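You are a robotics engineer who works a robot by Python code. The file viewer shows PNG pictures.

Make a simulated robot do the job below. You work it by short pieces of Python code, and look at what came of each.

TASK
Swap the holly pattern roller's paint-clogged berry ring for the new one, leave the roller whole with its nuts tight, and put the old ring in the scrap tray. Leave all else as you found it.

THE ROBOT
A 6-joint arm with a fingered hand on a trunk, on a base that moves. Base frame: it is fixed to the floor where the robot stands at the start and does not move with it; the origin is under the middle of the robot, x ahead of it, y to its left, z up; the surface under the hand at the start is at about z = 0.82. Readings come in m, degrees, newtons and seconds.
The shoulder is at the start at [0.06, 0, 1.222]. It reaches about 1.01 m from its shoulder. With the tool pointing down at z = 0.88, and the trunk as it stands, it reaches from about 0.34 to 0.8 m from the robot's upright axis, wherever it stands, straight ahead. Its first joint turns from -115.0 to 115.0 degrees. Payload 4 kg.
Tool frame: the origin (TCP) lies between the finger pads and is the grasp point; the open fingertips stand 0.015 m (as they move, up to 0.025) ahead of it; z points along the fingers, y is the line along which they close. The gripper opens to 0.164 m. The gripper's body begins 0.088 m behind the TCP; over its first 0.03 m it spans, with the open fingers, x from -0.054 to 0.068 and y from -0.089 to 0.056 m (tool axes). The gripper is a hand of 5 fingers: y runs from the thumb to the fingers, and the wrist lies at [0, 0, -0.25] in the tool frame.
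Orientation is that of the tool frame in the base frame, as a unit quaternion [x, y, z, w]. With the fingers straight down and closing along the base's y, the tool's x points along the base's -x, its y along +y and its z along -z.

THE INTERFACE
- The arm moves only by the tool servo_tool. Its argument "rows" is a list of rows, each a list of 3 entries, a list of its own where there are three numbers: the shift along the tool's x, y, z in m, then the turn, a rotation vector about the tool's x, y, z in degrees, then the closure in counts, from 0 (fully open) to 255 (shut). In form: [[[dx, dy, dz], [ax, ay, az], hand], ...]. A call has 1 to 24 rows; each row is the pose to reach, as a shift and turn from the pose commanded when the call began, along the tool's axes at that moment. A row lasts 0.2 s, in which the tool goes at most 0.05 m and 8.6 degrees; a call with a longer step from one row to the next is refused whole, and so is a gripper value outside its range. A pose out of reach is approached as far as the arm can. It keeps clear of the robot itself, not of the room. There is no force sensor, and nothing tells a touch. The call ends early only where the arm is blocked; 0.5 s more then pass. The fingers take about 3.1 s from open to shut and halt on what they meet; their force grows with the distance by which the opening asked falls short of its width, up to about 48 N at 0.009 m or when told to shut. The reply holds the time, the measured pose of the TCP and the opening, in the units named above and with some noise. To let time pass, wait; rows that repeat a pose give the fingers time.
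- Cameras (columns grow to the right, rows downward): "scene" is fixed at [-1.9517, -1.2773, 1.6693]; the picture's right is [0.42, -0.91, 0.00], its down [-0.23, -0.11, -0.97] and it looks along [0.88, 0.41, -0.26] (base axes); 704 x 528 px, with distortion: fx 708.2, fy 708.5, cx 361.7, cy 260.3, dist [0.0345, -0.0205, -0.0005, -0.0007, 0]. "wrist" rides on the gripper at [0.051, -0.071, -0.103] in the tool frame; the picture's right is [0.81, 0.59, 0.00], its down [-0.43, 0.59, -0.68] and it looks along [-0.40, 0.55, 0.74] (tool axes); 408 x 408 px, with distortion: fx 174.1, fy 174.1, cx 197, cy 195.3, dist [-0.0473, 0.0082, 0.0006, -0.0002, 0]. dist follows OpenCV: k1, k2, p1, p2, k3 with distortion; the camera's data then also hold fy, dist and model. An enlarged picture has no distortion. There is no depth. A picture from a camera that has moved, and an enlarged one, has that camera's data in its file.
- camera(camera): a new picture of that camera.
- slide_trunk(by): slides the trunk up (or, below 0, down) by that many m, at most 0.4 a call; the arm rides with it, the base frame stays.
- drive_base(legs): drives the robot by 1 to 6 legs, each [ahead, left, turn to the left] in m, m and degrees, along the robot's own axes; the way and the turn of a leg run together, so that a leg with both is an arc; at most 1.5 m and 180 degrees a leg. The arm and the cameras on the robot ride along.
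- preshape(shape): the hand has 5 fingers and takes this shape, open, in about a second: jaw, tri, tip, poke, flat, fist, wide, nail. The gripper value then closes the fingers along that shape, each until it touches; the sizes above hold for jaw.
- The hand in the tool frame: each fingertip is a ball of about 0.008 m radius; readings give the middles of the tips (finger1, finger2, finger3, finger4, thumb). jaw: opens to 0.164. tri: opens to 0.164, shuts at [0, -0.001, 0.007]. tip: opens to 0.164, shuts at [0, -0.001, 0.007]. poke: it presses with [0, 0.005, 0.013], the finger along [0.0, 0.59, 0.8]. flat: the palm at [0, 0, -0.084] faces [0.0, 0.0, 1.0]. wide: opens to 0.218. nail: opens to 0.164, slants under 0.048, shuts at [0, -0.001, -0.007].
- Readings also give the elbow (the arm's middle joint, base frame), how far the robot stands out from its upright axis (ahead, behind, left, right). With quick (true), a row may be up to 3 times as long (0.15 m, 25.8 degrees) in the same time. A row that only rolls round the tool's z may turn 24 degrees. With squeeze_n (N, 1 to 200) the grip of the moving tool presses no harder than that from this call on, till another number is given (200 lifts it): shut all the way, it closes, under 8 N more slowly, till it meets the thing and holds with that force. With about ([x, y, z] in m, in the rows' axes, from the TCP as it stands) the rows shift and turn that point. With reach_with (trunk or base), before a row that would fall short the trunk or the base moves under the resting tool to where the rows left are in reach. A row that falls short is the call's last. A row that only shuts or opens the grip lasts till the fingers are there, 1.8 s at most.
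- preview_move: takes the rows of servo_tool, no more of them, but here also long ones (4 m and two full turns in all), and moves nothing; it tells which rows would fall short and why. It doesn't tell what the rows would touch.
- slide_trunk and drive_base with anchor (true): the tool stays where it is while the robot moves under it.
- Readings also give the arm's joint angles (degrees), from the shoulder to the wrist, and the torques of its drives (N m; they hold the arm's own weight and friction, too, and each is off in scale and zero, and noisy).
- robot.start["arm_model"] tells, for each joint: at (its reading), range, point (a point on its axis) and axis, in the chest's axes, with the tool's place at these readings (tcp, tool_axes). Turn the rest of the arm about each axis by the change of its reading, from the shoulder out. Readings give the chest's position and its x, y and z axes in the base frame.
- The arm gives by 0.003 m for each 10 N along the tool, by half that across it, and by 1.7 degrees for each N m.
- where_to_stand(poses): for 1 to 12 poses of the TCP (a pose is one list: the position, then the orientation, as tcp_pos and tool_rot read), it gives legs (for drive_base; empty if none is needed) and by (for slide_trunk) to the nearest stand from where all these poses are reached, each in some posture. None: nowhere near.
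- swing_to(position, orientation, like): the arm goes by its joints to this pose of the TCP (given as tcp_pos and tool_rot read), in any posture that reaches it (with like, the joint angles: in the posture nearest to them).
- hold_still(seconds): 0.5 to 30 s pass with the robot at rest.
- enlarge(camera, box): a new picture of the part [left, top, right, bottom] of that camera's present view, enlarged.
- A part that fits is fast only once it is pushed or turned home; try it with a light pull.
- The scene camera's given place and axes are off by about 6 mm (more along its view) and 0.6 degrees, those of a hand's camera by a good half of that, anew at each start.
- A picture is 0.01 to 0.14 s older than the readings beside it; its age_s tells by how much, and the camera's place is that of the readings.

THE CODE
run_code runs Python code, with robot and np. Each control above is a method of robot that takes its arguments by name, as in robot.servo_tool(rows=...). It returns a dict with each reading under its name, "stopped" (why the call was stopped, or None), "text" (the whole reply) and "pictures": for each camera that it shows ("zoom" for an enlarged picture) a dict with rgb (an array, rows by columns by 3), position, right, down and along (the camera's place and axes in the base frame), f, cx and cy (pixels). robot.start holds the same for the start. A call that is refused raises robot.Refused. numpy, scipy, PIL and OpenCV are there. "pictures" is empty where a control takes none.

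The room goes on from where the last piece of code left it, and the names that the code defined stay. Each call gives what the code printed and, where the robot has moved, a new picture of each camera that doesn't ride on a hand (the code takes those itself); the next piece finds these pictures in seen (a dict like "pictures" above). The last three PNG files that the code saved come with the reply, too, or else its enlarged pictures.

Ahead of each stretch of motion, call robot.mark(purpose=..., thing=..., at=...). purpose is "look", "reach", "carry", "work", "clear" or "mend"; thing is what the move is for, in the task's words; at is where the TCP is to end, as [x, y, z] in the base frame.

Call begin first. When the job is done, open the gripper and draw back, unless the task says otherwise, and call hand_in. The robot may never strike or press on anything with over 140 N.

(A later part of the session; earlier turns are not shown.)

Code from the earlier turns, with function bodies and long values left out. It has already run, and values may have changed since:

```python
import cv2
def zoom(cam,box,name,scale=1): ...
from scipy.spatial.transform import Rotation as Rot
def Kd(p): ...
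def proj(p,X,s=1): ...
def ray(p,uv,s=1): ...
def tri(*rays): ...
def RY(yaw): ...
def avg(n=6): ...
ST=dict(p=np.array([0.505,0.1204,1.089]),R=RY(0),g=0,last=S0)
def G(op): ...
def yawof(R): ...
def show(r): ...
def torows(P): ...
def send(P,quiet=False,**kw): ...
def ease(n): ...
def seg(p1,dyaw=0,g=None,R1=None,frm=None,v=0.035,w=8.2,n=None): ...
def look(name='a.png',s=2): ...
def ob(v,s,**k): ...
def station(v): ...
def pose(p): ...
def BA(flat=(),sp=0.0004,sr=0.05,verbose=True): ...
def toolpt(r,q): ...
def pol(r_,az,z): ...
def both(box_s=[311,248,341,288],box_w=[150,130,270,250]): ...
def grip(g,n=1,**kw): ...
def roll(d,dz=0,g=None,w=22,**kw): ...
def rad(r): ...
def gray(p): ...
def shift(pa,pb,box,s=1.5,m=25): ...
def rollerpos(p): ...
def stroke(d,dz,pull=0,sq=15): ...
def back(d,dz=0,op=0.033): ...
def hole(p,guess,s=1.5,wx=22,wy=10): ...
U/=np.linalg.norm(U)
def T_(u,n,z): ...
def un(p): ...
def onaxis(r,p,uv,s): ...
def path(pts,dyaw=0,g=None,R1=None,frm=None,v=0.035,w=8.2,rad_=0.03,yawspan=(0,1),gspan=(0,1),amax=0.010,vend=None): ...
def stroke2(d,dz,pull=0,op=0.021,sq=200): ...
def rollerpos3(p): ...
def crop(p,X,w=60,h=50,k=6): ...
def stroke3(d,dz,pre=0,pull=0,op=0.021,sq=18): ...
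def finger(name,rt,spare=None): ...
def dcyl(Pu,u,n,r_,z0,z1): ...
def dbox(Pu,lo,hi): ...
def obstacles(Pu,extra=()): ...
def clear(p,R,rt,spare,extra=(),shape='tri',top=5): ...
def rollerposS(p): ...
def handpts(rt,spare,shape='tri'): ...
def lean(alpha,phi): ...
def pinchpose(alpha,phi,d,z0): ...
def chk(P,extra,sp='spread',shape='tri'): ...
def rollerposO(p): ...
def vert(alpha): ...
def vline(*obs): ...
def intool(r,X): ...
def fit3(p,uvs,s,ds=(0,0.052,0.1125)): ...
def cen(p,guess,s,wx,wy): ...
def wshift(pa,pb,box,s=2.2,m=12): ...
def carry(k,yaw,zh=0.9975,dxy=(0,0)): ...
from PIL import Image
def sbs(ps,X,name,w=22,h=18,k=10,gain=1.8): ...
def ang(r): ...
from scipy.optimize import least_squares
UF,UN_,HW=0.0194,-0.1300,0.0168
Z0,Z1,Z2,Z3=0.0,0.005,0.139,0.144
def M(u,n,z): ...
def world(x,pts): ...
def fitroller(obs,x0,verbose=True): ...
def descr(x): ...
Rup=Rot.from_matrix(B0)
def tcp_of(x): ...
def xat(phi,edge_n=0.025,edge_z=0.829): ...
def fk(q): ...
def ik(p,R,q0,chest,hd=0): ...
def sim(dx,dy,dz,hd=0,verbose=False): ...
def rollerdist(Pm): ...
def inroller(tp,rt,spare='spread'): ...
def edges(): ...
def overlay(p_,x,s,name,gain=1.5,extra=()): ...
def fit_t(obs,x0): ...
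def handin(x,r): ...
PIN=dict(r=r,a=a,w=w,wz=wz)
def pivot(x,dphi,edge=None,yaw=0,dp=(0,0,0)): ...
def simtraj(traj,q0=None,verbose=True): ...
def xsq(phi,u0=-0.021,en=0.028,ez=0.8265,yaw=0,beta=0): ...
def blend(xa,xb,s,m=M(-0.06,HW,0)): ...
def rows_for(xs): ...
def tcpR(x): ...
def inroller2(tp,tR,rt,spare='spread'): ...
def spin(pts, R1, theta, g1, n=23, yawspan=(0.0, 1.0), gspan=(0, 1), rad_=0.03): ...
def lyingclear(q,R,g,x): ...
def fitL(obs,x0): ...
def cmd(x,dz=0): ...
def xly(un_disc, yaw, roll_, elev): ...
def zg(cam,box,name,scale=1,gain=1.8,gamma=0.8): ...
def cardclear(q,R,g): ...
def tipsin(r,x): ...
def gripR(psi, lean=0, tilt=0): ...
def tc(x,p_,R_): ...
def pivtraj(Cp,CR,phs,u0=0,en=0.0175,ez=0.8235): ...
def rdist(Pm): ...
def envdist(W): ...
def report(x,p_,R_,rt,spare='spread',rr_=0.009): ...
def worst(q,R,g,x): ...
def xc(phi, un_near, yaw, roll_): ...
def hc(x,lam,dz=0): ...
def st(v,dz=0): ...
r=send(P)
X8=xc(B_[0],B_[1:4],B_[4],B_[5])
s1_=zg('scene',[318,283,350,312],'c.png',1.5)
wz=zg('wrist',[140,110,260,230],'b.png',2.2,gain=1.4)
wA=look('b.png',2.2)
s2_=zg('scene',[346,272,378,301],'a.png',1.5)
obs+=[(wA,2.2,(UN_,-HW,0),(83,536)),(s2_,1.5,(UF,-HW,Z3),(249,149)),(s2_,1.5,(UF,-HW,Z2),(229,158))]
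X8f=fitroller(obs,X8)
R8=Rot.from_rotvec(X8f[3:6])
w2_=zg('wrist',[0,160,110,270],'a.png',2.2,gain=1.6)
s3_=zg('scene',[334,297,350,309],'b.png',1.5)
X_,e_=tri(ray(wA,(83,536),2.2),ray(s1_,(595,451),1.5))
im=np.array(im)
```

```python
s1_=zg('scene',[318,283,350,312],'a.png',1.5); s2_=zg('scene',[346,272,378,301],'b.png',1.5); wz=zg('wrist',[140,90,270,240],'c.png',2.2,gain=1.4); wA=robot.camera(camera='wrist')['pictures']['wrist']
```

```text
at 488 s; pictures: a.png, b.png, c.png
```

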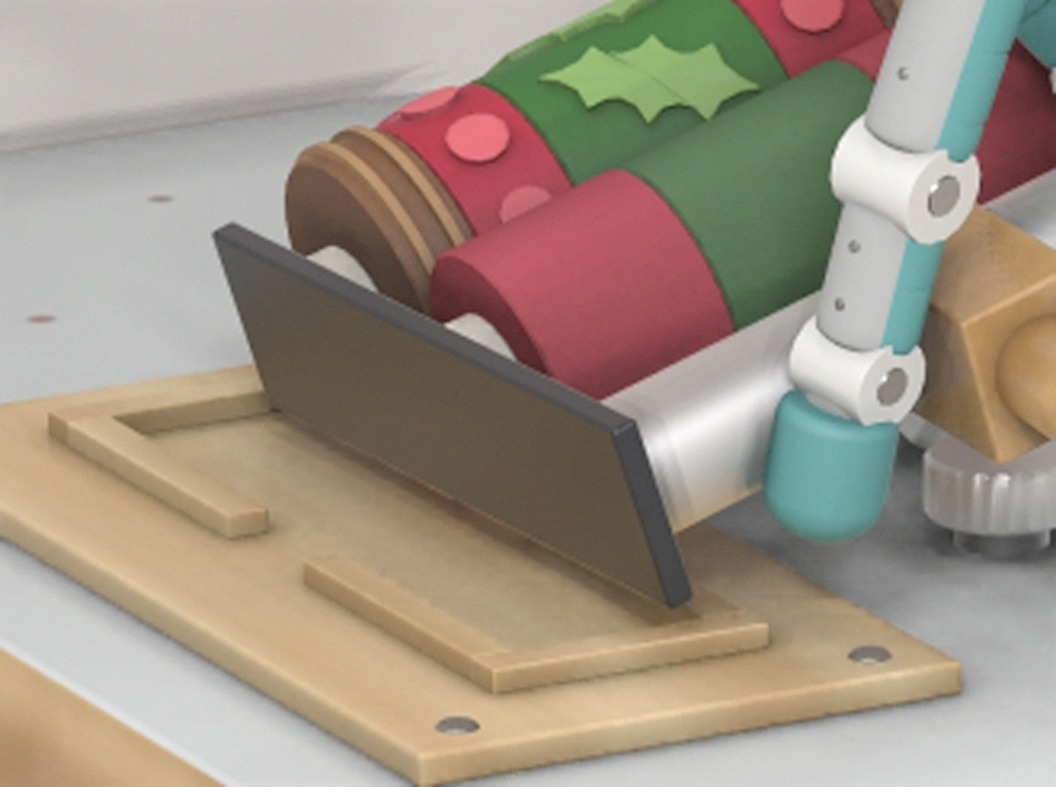

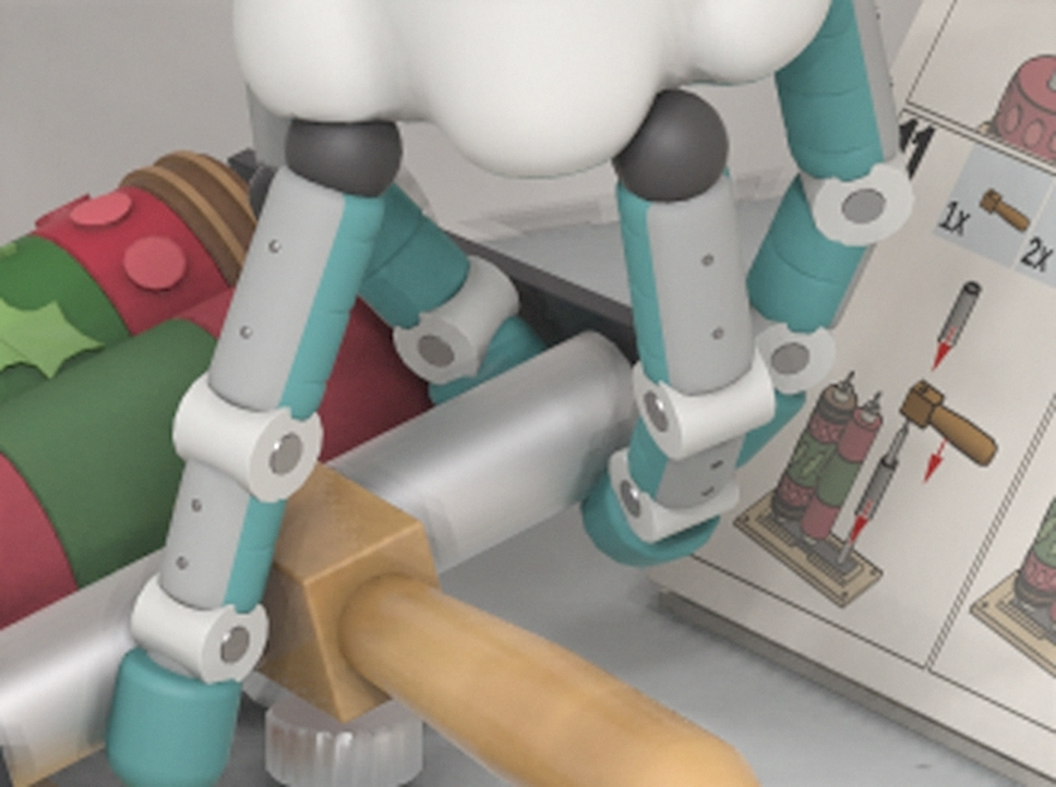

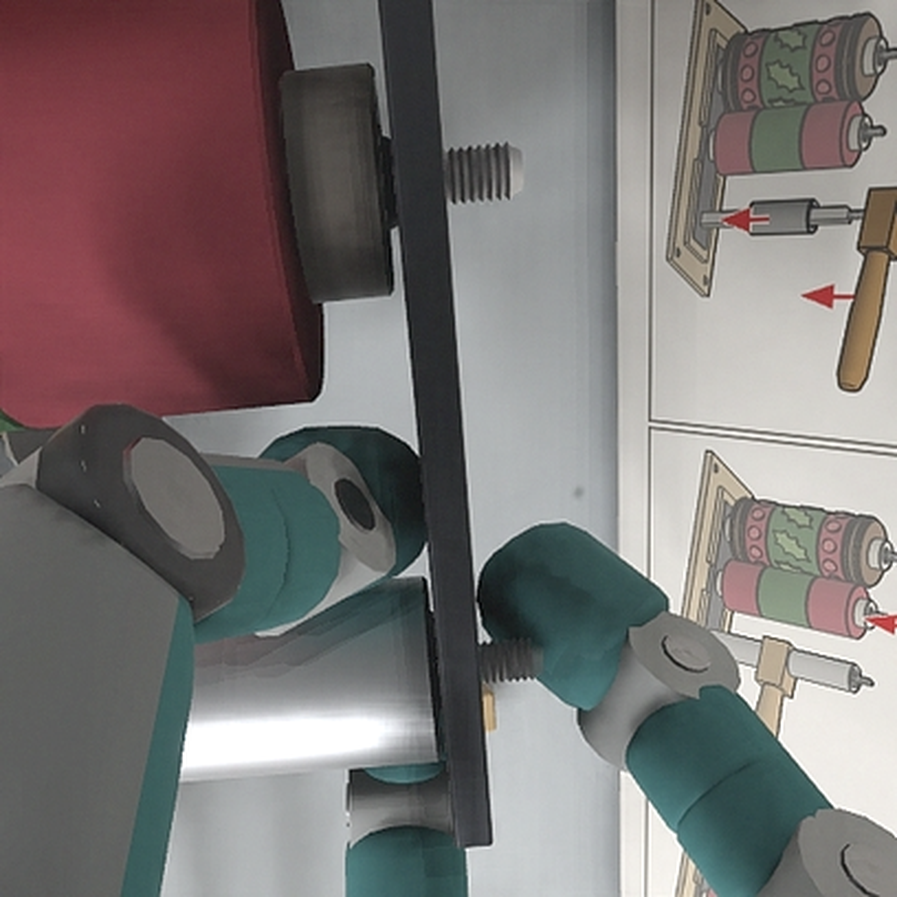

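```python
obs=[(s1_,1.5,(UF,-HW,0),(213,233)),(s1_,1.5,(UF,-HW,Z1),(233,223)),(s1_,1.5,(UF,HW,0),(272,409)),(s1_,1.5,(UN_,-HW,0),(614,431)),(s1_,1.5,(UN_,-HW,Z1),(636,422)),(s1_,1.5,(UN_,HW,0),(670,608)),(s1_,1.5,(UN_,HW,Z1),(692,598)),
(s2_,1.5,(UF,-HW,Z3),(249,149)),(s2_,1.5,(UF,-HW,Z2),(229,158)),(wz,2.2,(-0.052,0,0.1535),(523,170)),(wz,2.2,(UN_,-HW,Z3+0.001),(493,846)),(w2_,2.2,(UN_,-HW,0),(303,671)),(w2_,2.2,(UN_,-HW,Z1),(347,669))]
X8f=fitroller(obs,X8); descr(X8f); print(tipsin(r,X8f))
R8=Rot.from_rotvec(X8f[3:6])
print(np.round(R8.inv().apply(np.array(r['tcp_pos'])-X8f[:3])*[1000,-1000,1000],1),np.round((R8.inv()*Rot.from_quat(r['tool_rot'])*gripR(30,0,0).inv()).as_rotvec(degrees=True),1))
def angles(x):
    Rx=Rot.from_rotvec(x[3:6]); return least_squares(lambda v:(Rot.from_rotvec(xc(v[0],(0,0,0),v[1],v[2])[3:6])*Rx.inv()).as_rotvec(),[30,0,0]).x
print(angles(X8f)); print(np.array(wz['position'])-(np.array(r['tcp_pos'])+Rot.from_quat(r['tool_rot']).apply([0.051,-0.071,-0.103])))
overlay(wA,X8f,2.2,'b.png',gain=1.5)
```

```text
res mm [-0.6  0.4  0.3  0.  -0.8 -0.2 -0.1  0.1  0.5 -0.5  0.3  0.6  0.9  0.1  0.7 -0.4  0.   0.1 -0.4  0.2  0.6 -0.1 -0.5 -0.  -0.2 -0.2]
u axis [ 0.9994  0.0022 -0.0335]
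rod axis [0.0079 0.9548 0.2972]
bot far +n [ 12.1   8.8 828.2]
bot near +n [-137.3    8.5  833.2]
bot far -n [ 13.2  -1.1 860.3]
bot near -n [-136.2   -1.5  865.3]
top far [ 13.7 141.3 887. ]
top near [-135.6  141.   892. ]
[[ -33.5  -16.5  198.8]
 [-106.1    8.1  151. ]
 [-118.6   15.7  131.3]
 [-121.6   16.4   41.7]
 [ -90.3    3.4  130.7]]
[-101.     3.4  137.5] [-2.2  0.  18.9]
[17.2887  0.4718 -2.0087]
[-0.0009 -0.003   0.0035]
at 488 s; pictures: b.png
```

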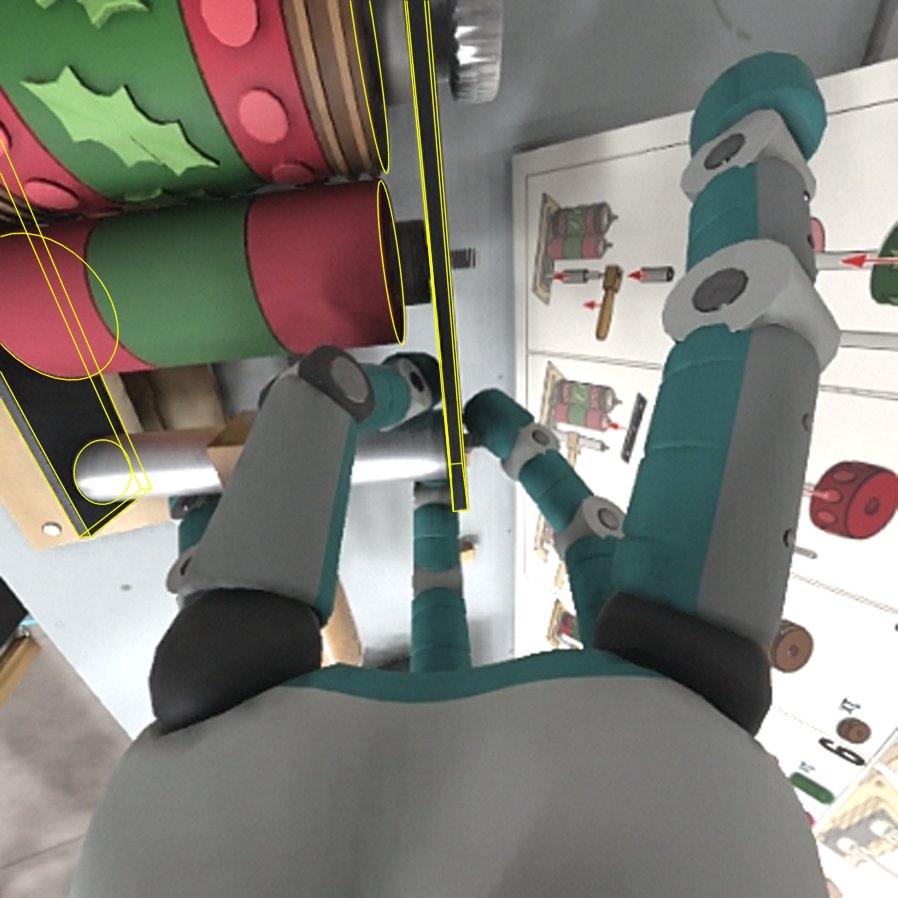

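```python
def camframe(p): return Rot.from_matrix(np.array([p['right'],p['down'],p['along']]).T),np.array(p['position'])
Rc0,pc0=camframe(PIN['w']); Rt0=Rot.from_quat(PIN['r']['tool_rot']); MP=Rt0.inv().apply(pc0-np.array(PIN['r']['tcp_pos'])); MR=Rt0.inv()*Rc0; print(MP)
def tcpnow():
    Rc_,pc_=camframe(robot.camera(camera='wrist')['pictures']['wrist']); Rt_=Rc_*MR.inv(); return pc_-Rt_.apply(MP),Rt_
tp,tR=tcpnow(); print(np.round((tp-ST['p'])*1000,1),np.round((tR*ST['R'].inv()).as_rotvec(degrees=True),2))
Cp8=R8.inv().apply(tp-X8f[:3]); print(np.round(Cp8*[1000,-1000,1000],1))
print(tipsin(dict(r,tcp_pos=tp,tool_rot=tR.as_quat()),X8f))
```

```text
[ 0.0501 -0.0707 -0.1121]
[ 1.3 -1.  -6.1] [0.45 0.54 0.47]
[-99.5   9.  137.8]
[[ -31.5   -9.9  198.9]
 [-104.4   14.1  151.2]
 [-117.1   21.3  131.5]
 [-121.1   20.    42. ]
 [ -88.9    8.8  130.9]]
at 488 s; pictures: none, as the robot has not moved
```

```python
off8=np.array([-0.0013,-0.0026,0.0020])
Cp8=R8.inv().apply(ST['p']+off8-X8f[:3]); CR8=R8.inv()*ST['R']; print(np.round(Cp8*[1000,-1000,1000],1),np.round((CR8*gripR(30,0,0).inv()).as_rotvec(degrees=True),1))
def xf(phi,un_far,yaw,roll_):
    R=Rot.from_euler('z',yaw,degrees=True)*Rot.from_rotvec(U*np.radians(90-phi))*Rup*Rot.from_euler('z',roll_,degrees=True)
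    return np.r_[T_(*un_far)-R.apply(M(UF,HW,0)),R.as_rotvec()]
def hf(v):
    # v: phi, far corner u n z, yaw, roll, extra lean, extra tilt
    x=xf(v[0],v[1:4],v[4],v[5]); R=Rot.from_rotvec(x[3:6])
    return (world(x,Cp8)[0]-off8,R*Rot.from_euler('z',v[6],degrees=True)*Rot.from_euler('x',v[7],degrees=True)*CR8,ST['g'])
a8=angles(X8f); FC=un(world(X8f,M(UF,HW,0))[0])
V0=np.r_[a8[0],FC,a8[1],a8[2],0,0]
V1=np.r_[21,0.0198,0.0102,0.8268,0,-1.8,0,0]
V2=np.r_[27,0.0200,0.0115,0.8248,0,0,-0.3,-0.5]
V3=np.r_[36,0.0195,0.0130,0.8235,0,0,-0.5,-1.0]
def keyrows(K,ns):
    out=[]
    for a_,b_,n_ in zip(K[:-1],K[1:],ns): out+=[a_+(b_-a_)*i/n_ for i in range(1,n_+1)]
    return out
P=[hf(v) for v in keyrows([V0,V1,V2,V3],[4,3,4])]
print(np.round((hf(V0)[0]-ST['p'])*1000,2)); pv=robot.preview_move(rows=torows(P)); print(pv['text'].split('\n')[0][:200])
if pv['text'].startswith('every'):
    robot.mark(purpose='mend',thing='holly pattern roller',at=[float(v) for v in P[-1][0]])
    r=send(P); print(r['fingertips'])
    s1_=zg('scene',[318,283,350,312],'a.png',1.5); wz=zg('wrist',[140,90,270,240],'c.png',2.2,gain=1.4); sA=zoom('scene',[312,255,388,318],'b.png',1.5)
    X9=xf(V3[0],V3[1:4],0,0); overlay(sA,X9,1.5,'b.png')
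```

```text
[-102.6    1.   139.1] [-1.5  0.1 19.1]
[0. 0. 0.]
every row is in reach
t 491.1 stop None tcp [0.4923, -0.1347, 0.9171] err mm [-2.  -2.4  1.1] rot err [-0.12  0.21  0.25] open 0.0164
  j [12.9, 20.2, 0.0, 107.6, 21.3, 11.0, 56.4] tq [-0.87, -19.73, 0.91, -9.86, 0.45, -0.91, -0.07]
[[0.1125, -0.0361, -0.011], [0.0084, 0.0125, 0.0063], [-0.0122, 0.0138, 0.0082], [-0.1128, -0.0368, -0.0106], [-0.0004, -0.0162, 0.0068]]
at 491 s; pictures: scene, a.png, c.png, b.png
```

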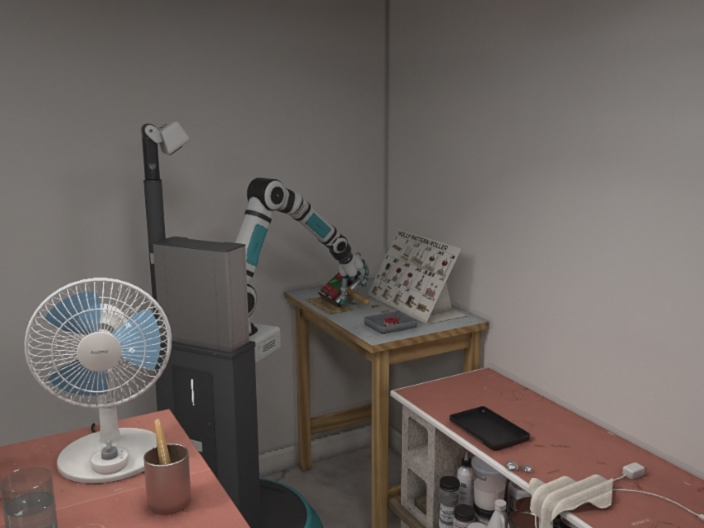

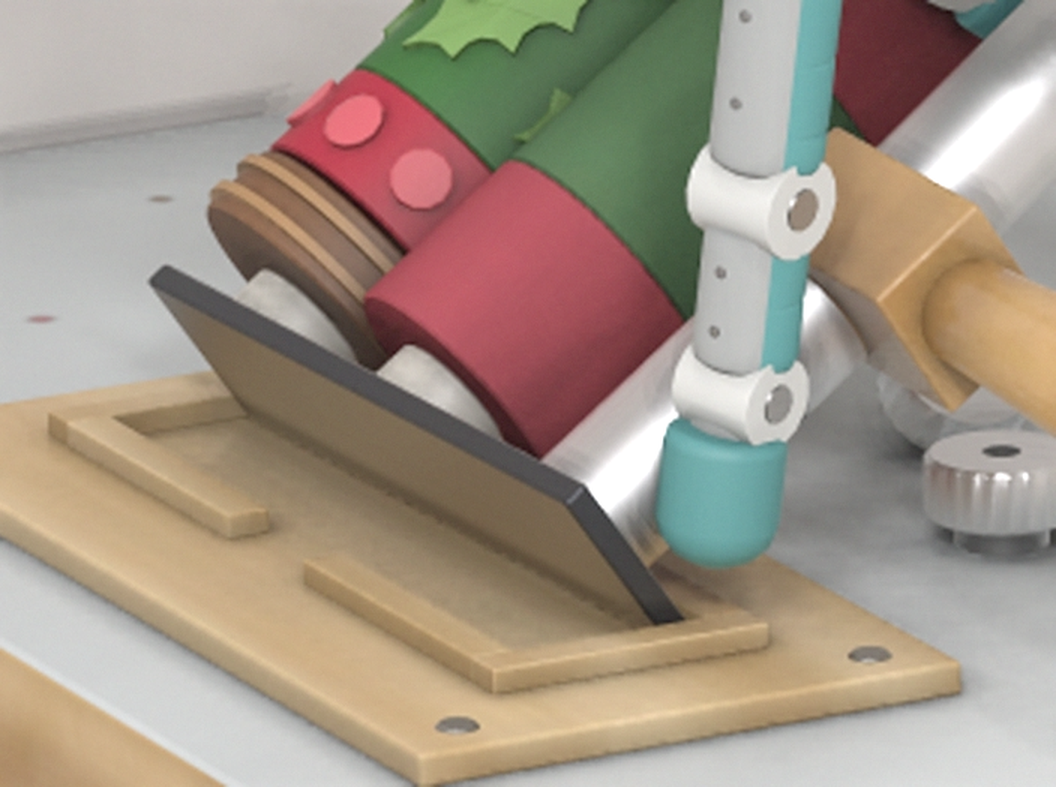

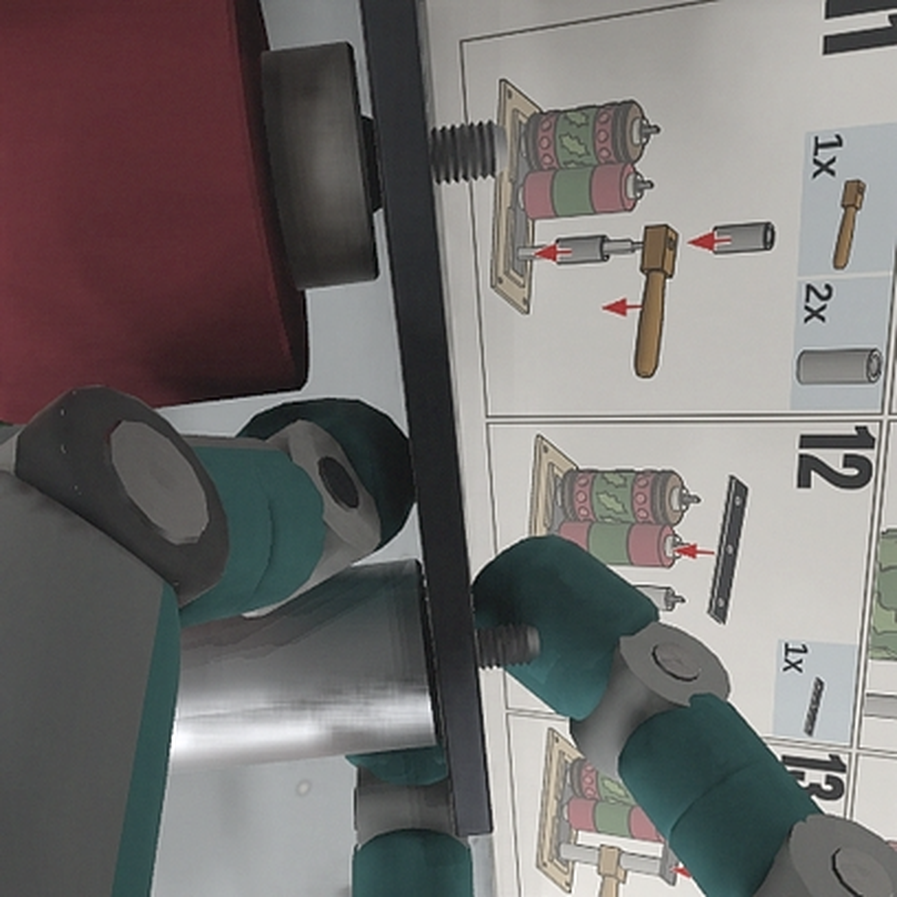

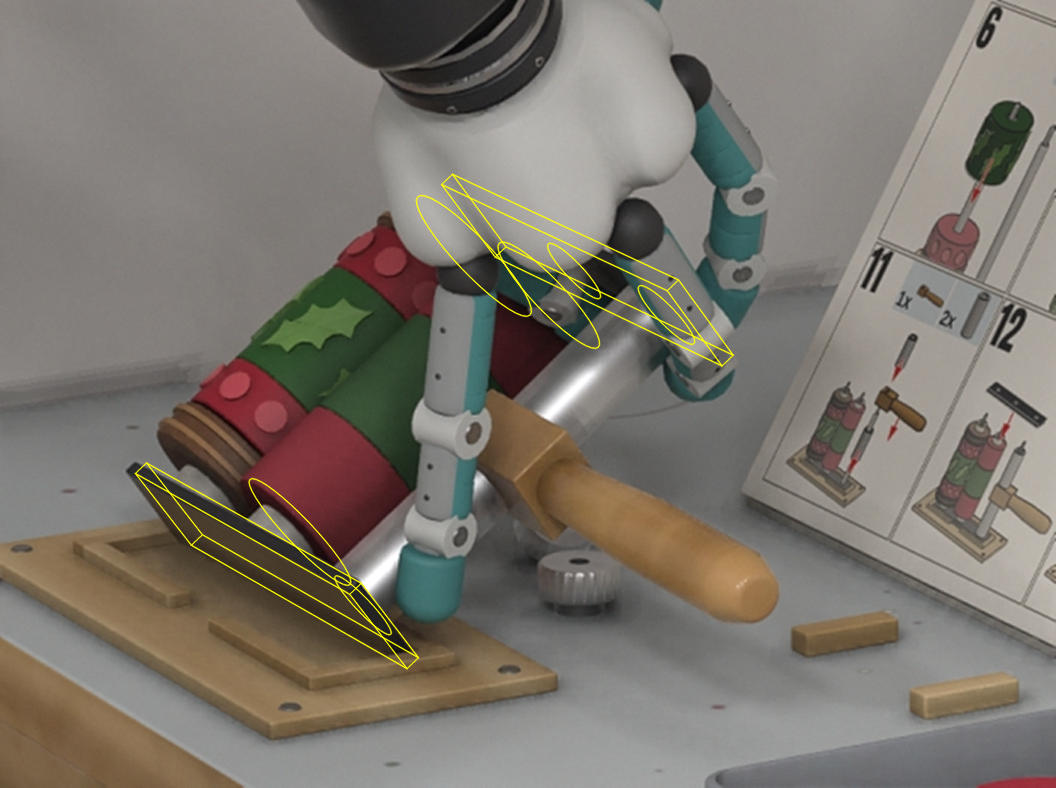

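```python
s1_=zg('scene',[318,283,350,312],'a.png',1.5); wz=zg('wrist',[140,90,270,240],'c.png',2.2,gain=1.4); w2_=zg('wrist',[0,160,110,270],'b.png',2.2,gain=1.6)
```

```text
at 491 s; pictures: a.png, c.png, b.png
```

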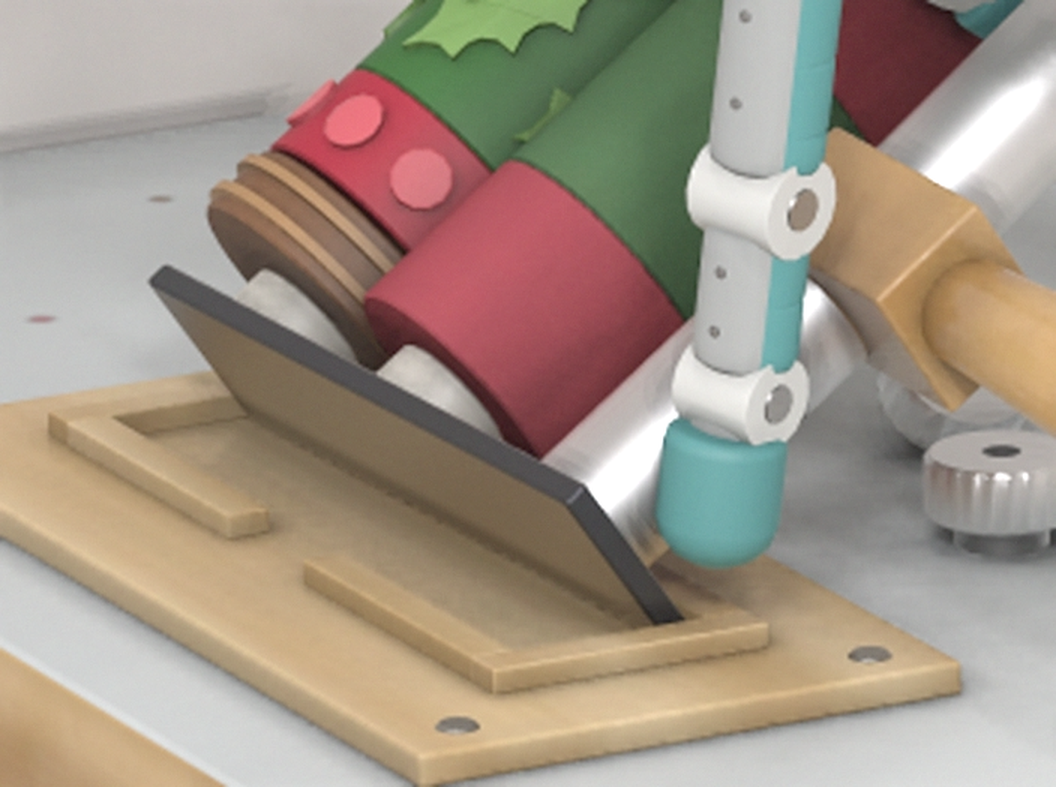

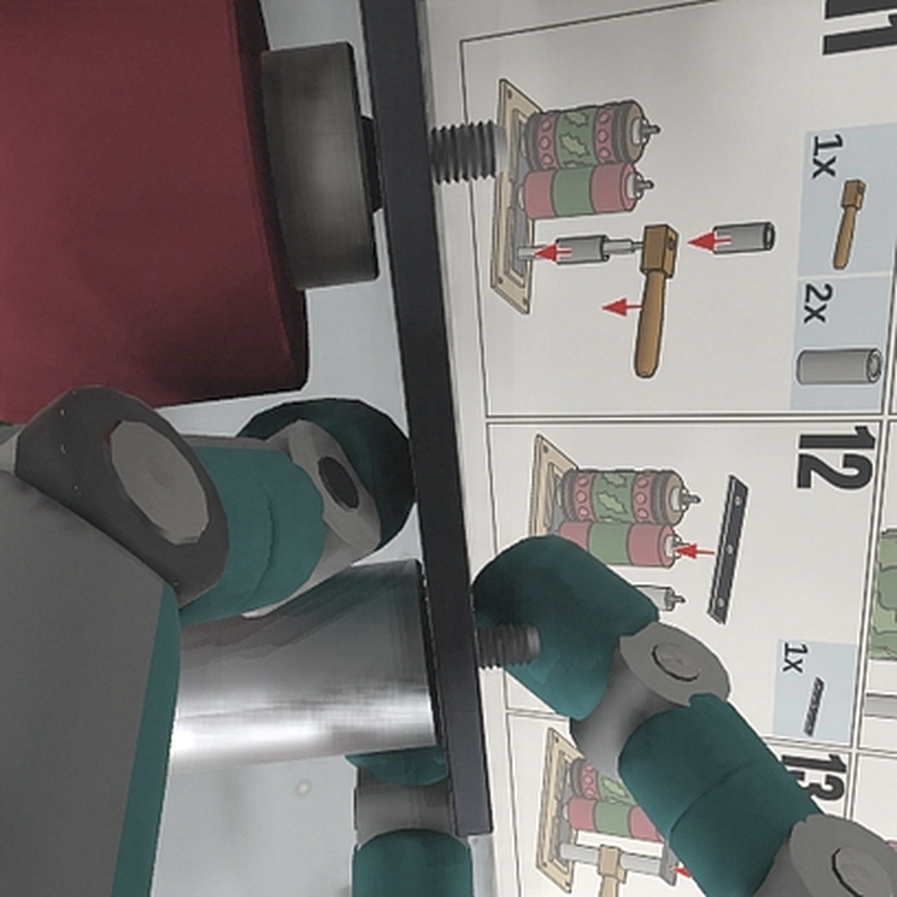

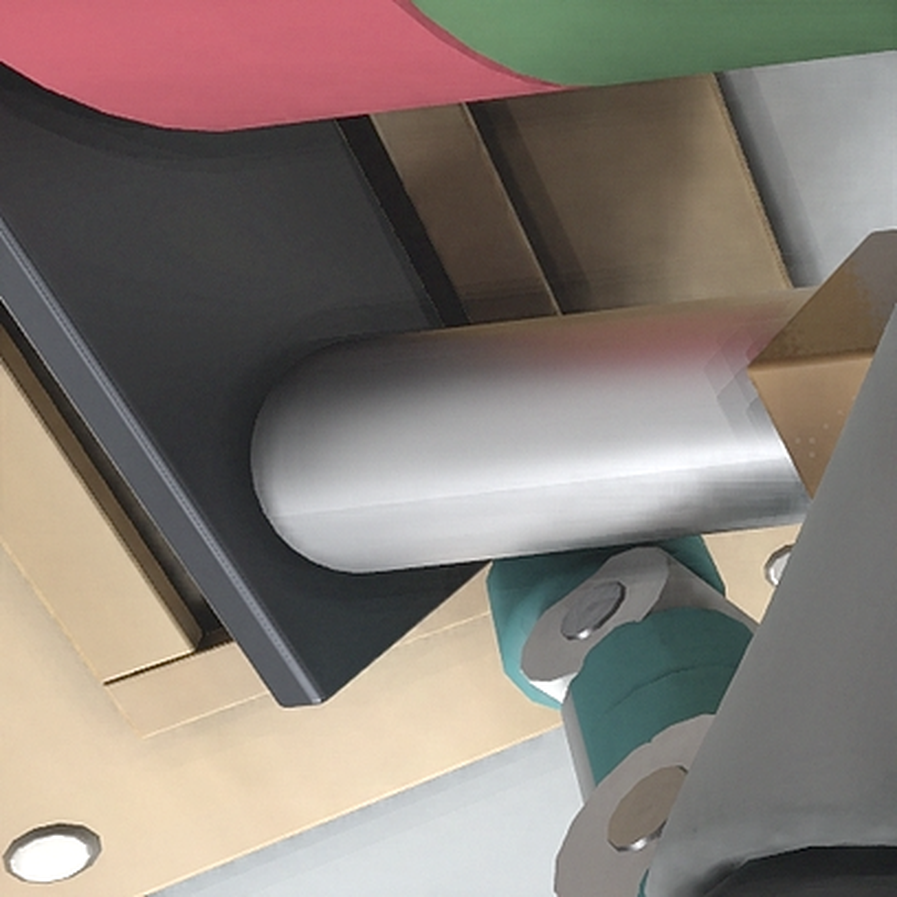

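```python
obs=[(s1_,1.5,(UF,-HW,0),(149,280)),(s1_,1.5,(UF,-HW,Z1),(166,264)),(s1_,1.5,(UF,HW,0),(246,415)),(s1_,1.5,(UN_,-HW,0),(566,503)),(s1_,1.5,(UN_,-HW,Z1),(584,486)),
(wz,2.2,(-0.052,0,0.1535),(508,149)),(wz,2.2,(-0.112,0,0.1535),(540,645)),(wz,2.2,(UN_,-HW,Z3+0.001),(493,833)),(w2_,2.2,(UN_,-HW,0),(281,707)),(w2_,2.2,(UN_,-HW,Z1),(325,704))]
X9f=fitroller(obs,X9); descr(X9f); print(tipsin(r,X9f)); a9=angles(X9f); print(a9)
R9=Rot.from_rotvec(X9f[3:6])
print(np.round(R9.inv().apply(np.array(r['tcp_pos'])-X9f[:3])*[1000,-1000,1000],1),np.round((R9.inv()*Rot.from_quat(r['tool_rot'])*gripR(30,0,0).inv()).as_rotvec(degrees=True),1))
for dl in np.arange(-3,1.6,0.25):
    Va=V3.copy(); Va[0]=40; Va[6]=dl; Vb=Va.copy(); Vb[0]=62; Vb[2]=0.015
    P=[hf(v) for v in keyrows([V3,Va,Vb],[2,8])]
    pv=robot.preview_move(rows=torows(P)); print(dl,pv['text'].split('\n')[0][:160])
```

```text
res mm [-0.6  0.2  0.1 -0.5  0.2  0.4  0.2  0.7  0.8  0.1  0.3  0.3  0.2 -0.4  1.3  0.  -0.7  0.1 -0.2 -0.2]
u axis [ 0.9997 -0.0239  0.0027]
rod axis [0.018  0.8188 0.5738]
bot far +n [ 20.1   8.9 824.3]
bot near +n [-129.3   12.4  823.9]
bot far -n [ 19.6 -10.4 851.9]
bot near -n [-129.8   -6.8  851.5]
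top far [ 22.4 117.1 920.7]
top near [-126.9  120.7  920.3]
[[ -26.8  -41.5  216.6]
 [-110.4    7.3  152.3]
 [-120.4   13.6  135.3]
 [-130.7    4.3   22. ]
 [ -90.4    2.9  130.4]]
[35.0126  1.2609  0.1888]
[-105.8    0.1  138.4] [-3.5 -0.3 17.6]
-3.0 would fall short: row 4, 5, 6, 7, 8, 9, 10 (row 4: the arm can't take that pose from this posture; short by 0.005 m and 2.0 degrees; another posture of the arm 
-2.75 would fall short: row 4, 5, 6, 7, 8, 9, 10 (row 4: the arm can't take that pose from this posture; short by 0.005 m and 2.0 degrees; another posture of the arm 
-2.5 would fall short: row 4, 5, 6, 7, 8, 9, 10 (row 4: the arm can't take that pose from this posture; short by 0.006 m and 2.0 degrees; another posture of the arm 
-2.25 would fall short: row 4, 5, 6, 7, 8, 9, 10 (row 4: the arm can't take that pose from this posture; short by 0.006 m and 2.0 degrees; another posture of the arm 
-2.0 would fall short: row 4, 5, 6, 7, 8, 9, 10 (row 4: the arm can't take that pose from this posture; short by 0.006 m and 2.0 degrees; another posture of the arm 
-1.75 would fall short: row 4, 5, 6, 7, 8, 9, 10 (row 4: the arm can't take that pose from this posture; short by 0.006 m and 2.0 degrees; another posture of the arm 
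-1.5 would fall short: row 4, 5, 6, 7, 8, 9, 10 (row 4: the arm can't take that pose from this posture; short by 0.005 m and 2.0 degrees; another posture of the arm 
-1.25 every row is in reach
-1.0 every row is in reach
-0.75 every row is in reach
-0.5 every row is in reach
-0.25 would fall short: row 4, 5, 6, 7, 8, 9, 10 (row 4: the arm can't take that pose from this posture; short by 0.005 m and 2.0 degrees; another posture of the arm 
0.0 would fall short: row 4, 5, 6, 7, 8, 9, 10 (row 4: the arm can't take that pose from this posture; short by 0.006 m and 2.0 degrees; another posture of the arm 
0.25 would fall short: row 4, 5, 6, 7, 8, 9, 10 (row 4: the arm can't take that pose from this posture; short by 0.006 m and 2.0 degrees; another posture of the arm 
0.5 would fall short: row 4, 5, 6, 7, 8, 9, 10 (row 4: the arm can't take that pose from this posture; short by 0.006 m and 2.0 degrees; another posture of the arm 
0.75 would fall short: row 4, 5, 6, 7, 8, 9, 10 (row 4: the arm can't take that pose from this posture; short by 0.006 m and 2.0 degrees; another posture of the arm 
1.0 would fall short: row 4, 5, 6, 7, 8, 9, 10 (row 4: the arm can't take that pose from this posture; short by 0.005 m and 2.0 degrees; another posture of the arm 
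1.25 would fall short: row 4, 5, 6, 7, 8, 9, 10 (row 4: the arm can't take that pose from this posture; short by 0.005 m and 2.0 degrees; another posture of the arm 
1.5 would fall short: row 4, 5, 6, 7, 8, 9, 10 (row 4: the arm can't take that pose from this posture; short by 0.005 m and 2.0 degrees; another posture of the arm
at 491 s; pictures: scene
```

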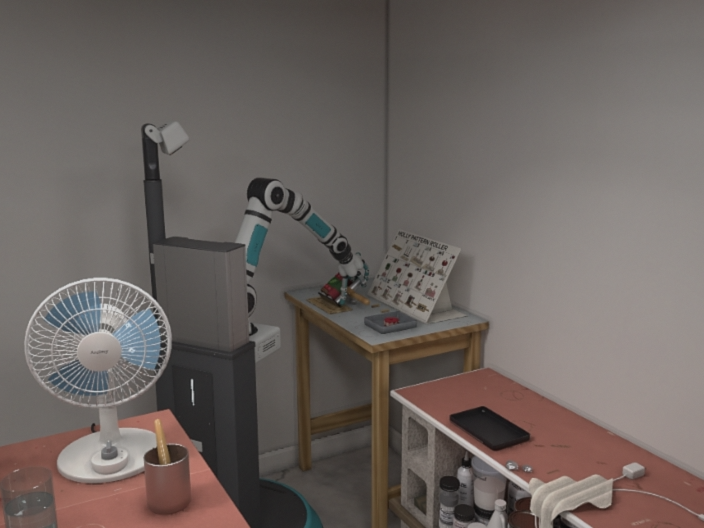

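```python
def hfp(v,pull=0):
    p_,R_,g_=hf(v); x=xf(v[0],v[1:4],v[4],v[5]); return (p_+Rot.from_rotvec(x[3:6]).apply([0,0,pull]),R_,g_)
def stage4(dl):
    Va=np.r_[V3,0]; Vb=Va.copy(); Vb[0]=40; Vb[1]=0.0165; Vb[6]=dl; Vb[8]=0.001
    Vc=Vb.copy(); Vc[0]=62; Vc[1]=0.0155; Vc[2]=0.015; Vc[8]=0.002
    return [hfp(v[:8],v[8]) for v in keyrows([Va,Vb,Vc],[3,9])],Vc
ok=[]
for dl in np.arange(-2,0.3,0.1):
    pv=robot.preview_move(rows=torows(stage4(dl)[0]))
    if pv['text'].startswith('every'): ok.append(round(dl,2))
print(ok)
dl=float(np.median(ok)); P,V4=stage4(dl)
for v in (V4,):
    x=xf(v[0],v[1:4],0,0); Rr=Rot.from_rotvec(x[3:6]); print([l for l in report(x,Rr.inv().apply(P[-1][0]+off8-x[:3]),Rr.inv()*P[-1][1],0.016) if l[0] in('f4','f1','cam')])
if len(ok)>=5:
    robot.mark(purpose='mend',thing='holly pattern roller',at=[float(v) for v in P[-1][0]])
    r=send(P); print(r['fingertips']); print(r['text'][:300])
    s1_=zg('scene',[318,283,350,312],'a.png',1.5); wz=zg('wrist',[140,90,270,240],'c.png',2.2,gain=1.4); sA=zoom('scene',[305,250,390,318],'b.png',1.5)
    X10=xf(V4[0],np.r_[0.0195,V4[2:4]],0,0); overlay(sA,X10,1.5,'b.png')
```

```text
[np.float64(-1.4), np.float64(-1.3), np.float64(-1.2), np.float64(-1.1), np.float64(-1.0), np.float64(-0.9), np.float64(-0.8), np.float64(-0.7), np.float64(-0.6)]
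[('f1', [-22.6, -39.1, 218.6], [(57.2, 'nut1'), (62.2, 'bar'), (65.1, 'stud2')]), ('f4', [-128.7, 4.2, 25.7], [(-4.3, 'post'), (5.1, 'hblock'), (8.5, 'handle')]), ('cam', '', [(85.6, 'ink'), (90.4, 'bar'), (92.3, 'brown')])]
t 494.0 stop None tcp [0.4505, -0.1078, 0.9545] err mm [-1.6 -0.8  1. ] rot err [ 0.25  0.32 -0.19] open 0.0149
  j [6.5, 10.9, 0.0, 128.9, 18.6, -26.4, 55.6] tq [0.18, -16.83, 0.81, -9.46, -0.2, -2.17, -0.06]
[[0.1125, -0.0361, -0.011], [0.0087, 0.0128, 0.0057], [-0.0111, 0.0137, 0.0077], [-0.1128, -0.0368, -0.0106], [-0.0004, -0.0162, 0.0068]]
time_s: 494.0
tcp_pos: [0.4505, -0.1078, 0.9545]
tool_rot: [0.84, 0.04, 0.513, 0.172]
opening: 0.0149
shape: tri
fingertips: [[0.1125, -0.0361, -0.011], [0.0087, 0.0128, 0.0057], [-0.0111, 0.0137, 0.0077], [-0.1128, -0.0368, -0.0106], [-0.0004, -0.0162, 0.0068]]
joint angles: [6.5, 10.9, 0.0, 128.9,
at 494 s; pictures: scene, a.png, c.png, b.png
```

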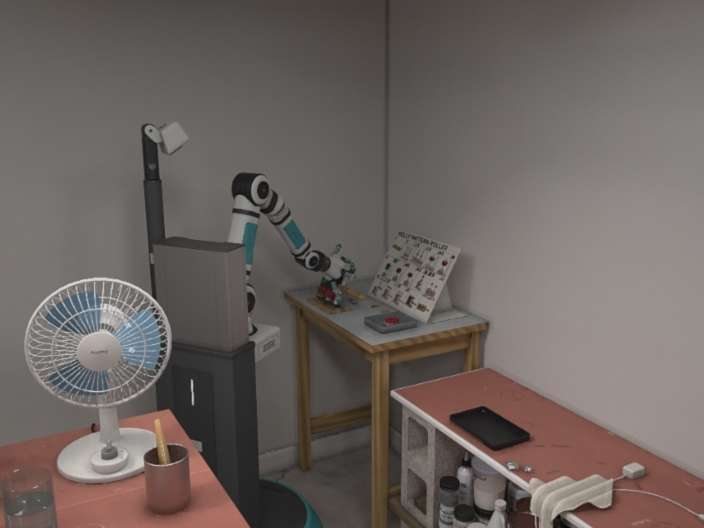

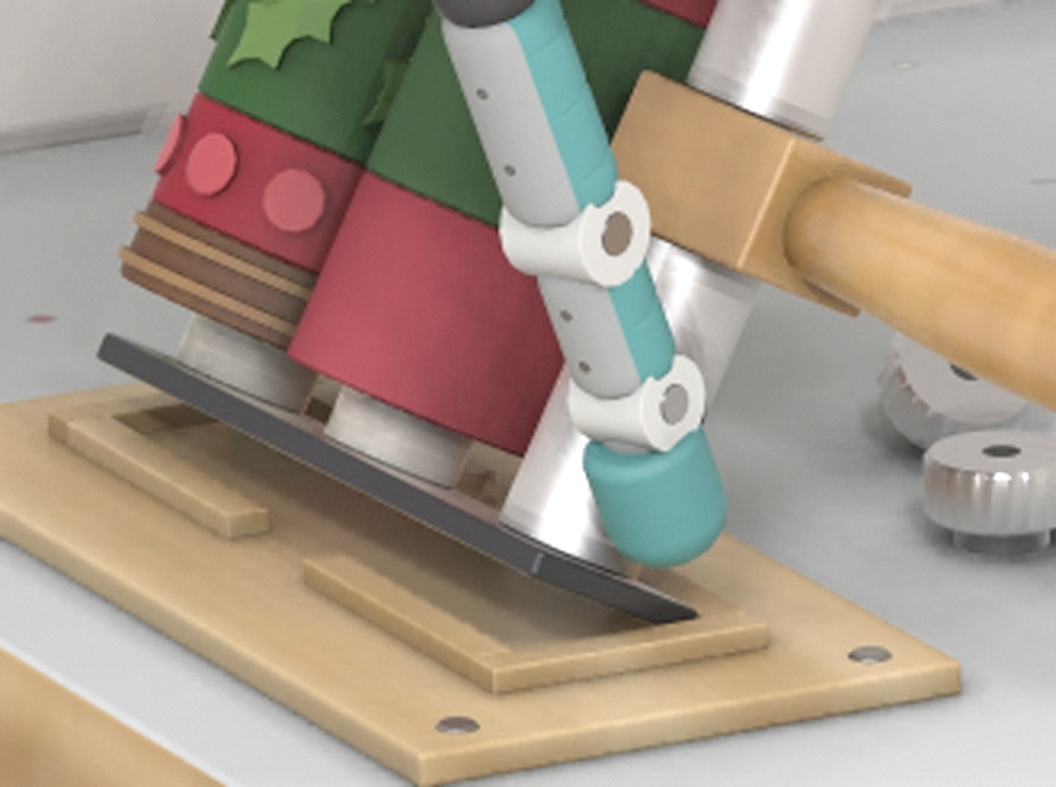

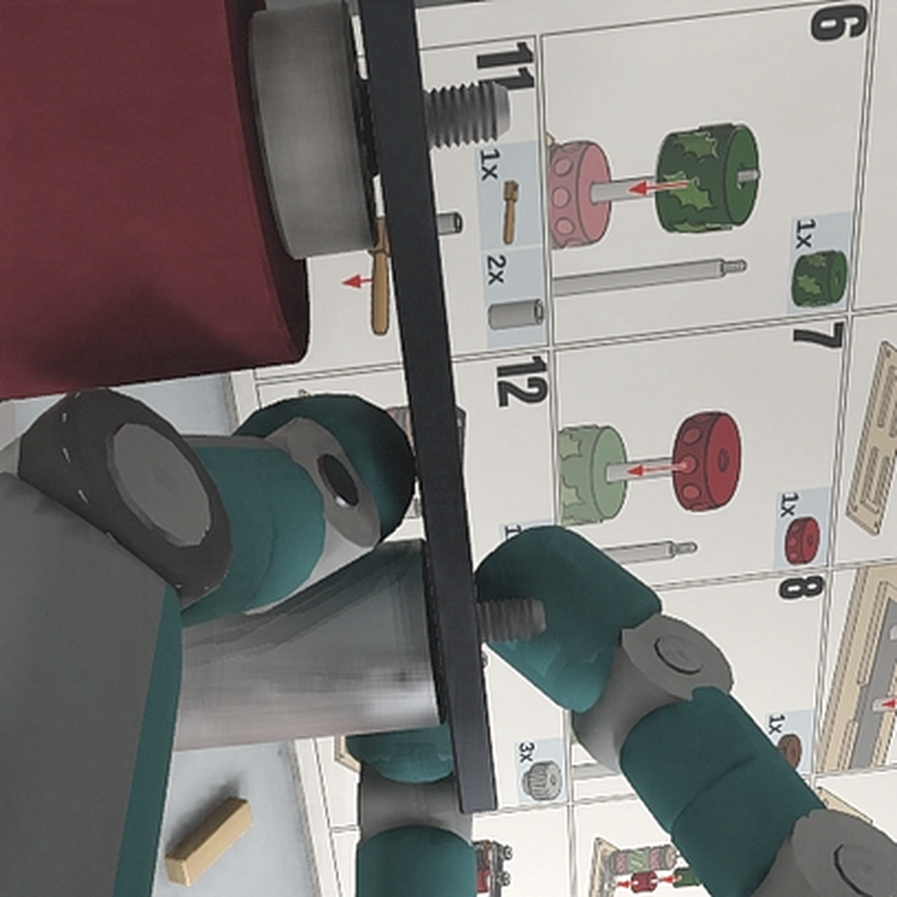

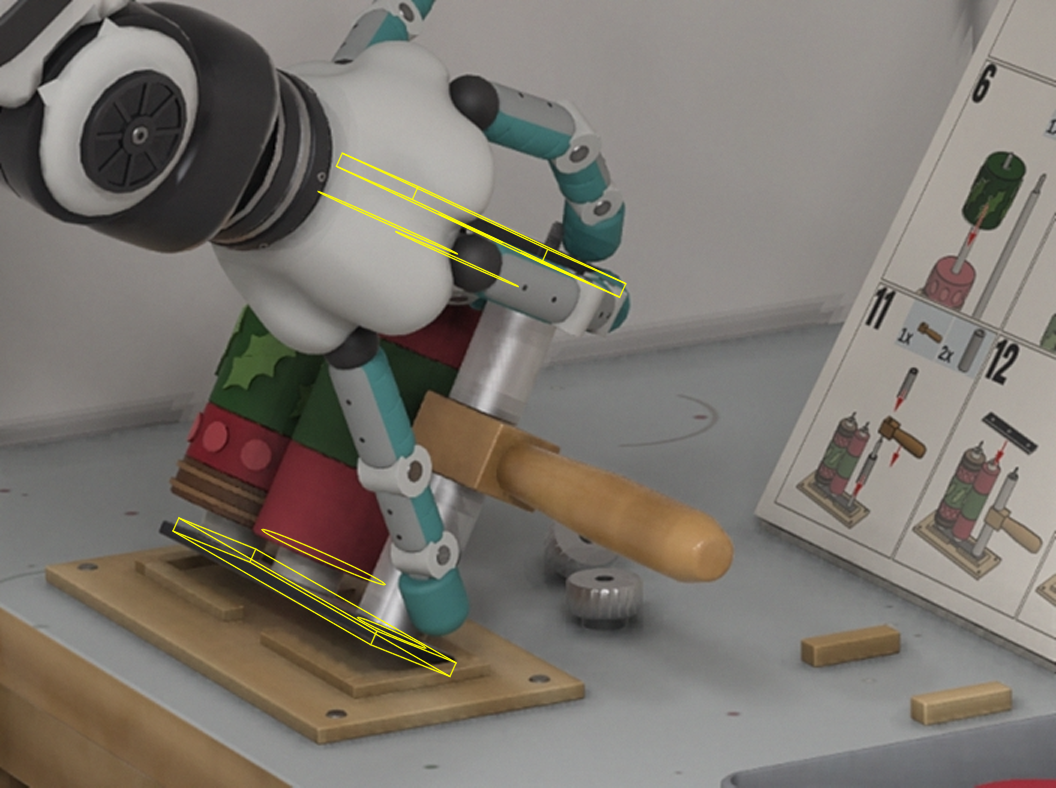

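```python
w2_=zg('wrist',[0,130,130,270],'b.png',2.2,gain=1.6)
obs=[(s1_,1.5,(UF,-HW,0),(97,356)),(s1_,1.5,(UF,-HW,Z1),(108,334)),(s1_,1.5,(UN_,-HW,0),(531,575)),(s1_,1.5,(UN_,-HW,Z1),(541,553)),(s1_,1.5,(UN_,HW,Z1),(697,612)),
(wz,2.2,(-0.052,0,0.1535),(509,113)),(wz,2.2,(-0.112,0,0.1535),(545,620)),(wz,2.2,(UN_,-HW,Z3+0.001),(497,810))]
X10f=fitroller(obs,X10); descr(X10f); print(tipsin(r,X10f)); print(angles(X10f))
s3_=zg('scene',[318,283,350,312],'a.png',1.5); overlay(w2_,X10f,2.2,'c.png',gain=1.6)
```

```text
res mm [ 0.   0.2  0.1 -0.7 -0.2  0.4  0.1 -0.6  0.5 -0.3 -0.7 -0.  -0.6 -0.2  0.2  0.3]
u axis [ 0.9992 -0.04   -0.0054]
rod axis [0.0231 0.4582 0.8886]
bot far +n [ 20.5   9.9 824.3]
bot near +n [-128.8   15.9  825.1]
bot far -n [ 19.4 -19.9 839.7]
bot near -n [-129.9  -13.9  840.5]
top far [ 23.2  61.  960. ]
top near [-126.    67.   960.8]
[[ -30.2  -34.   219.1]
 [-114.4    9.7  152.4]
 [-123.7   15.   135.6]
 [-132.5    2.2   21.6]
 [ -93.7    5.6  130.5]]
[62.6937  2.8902 -0.6748]
at 494 s; pictures: b.png, a.png, c.png
```

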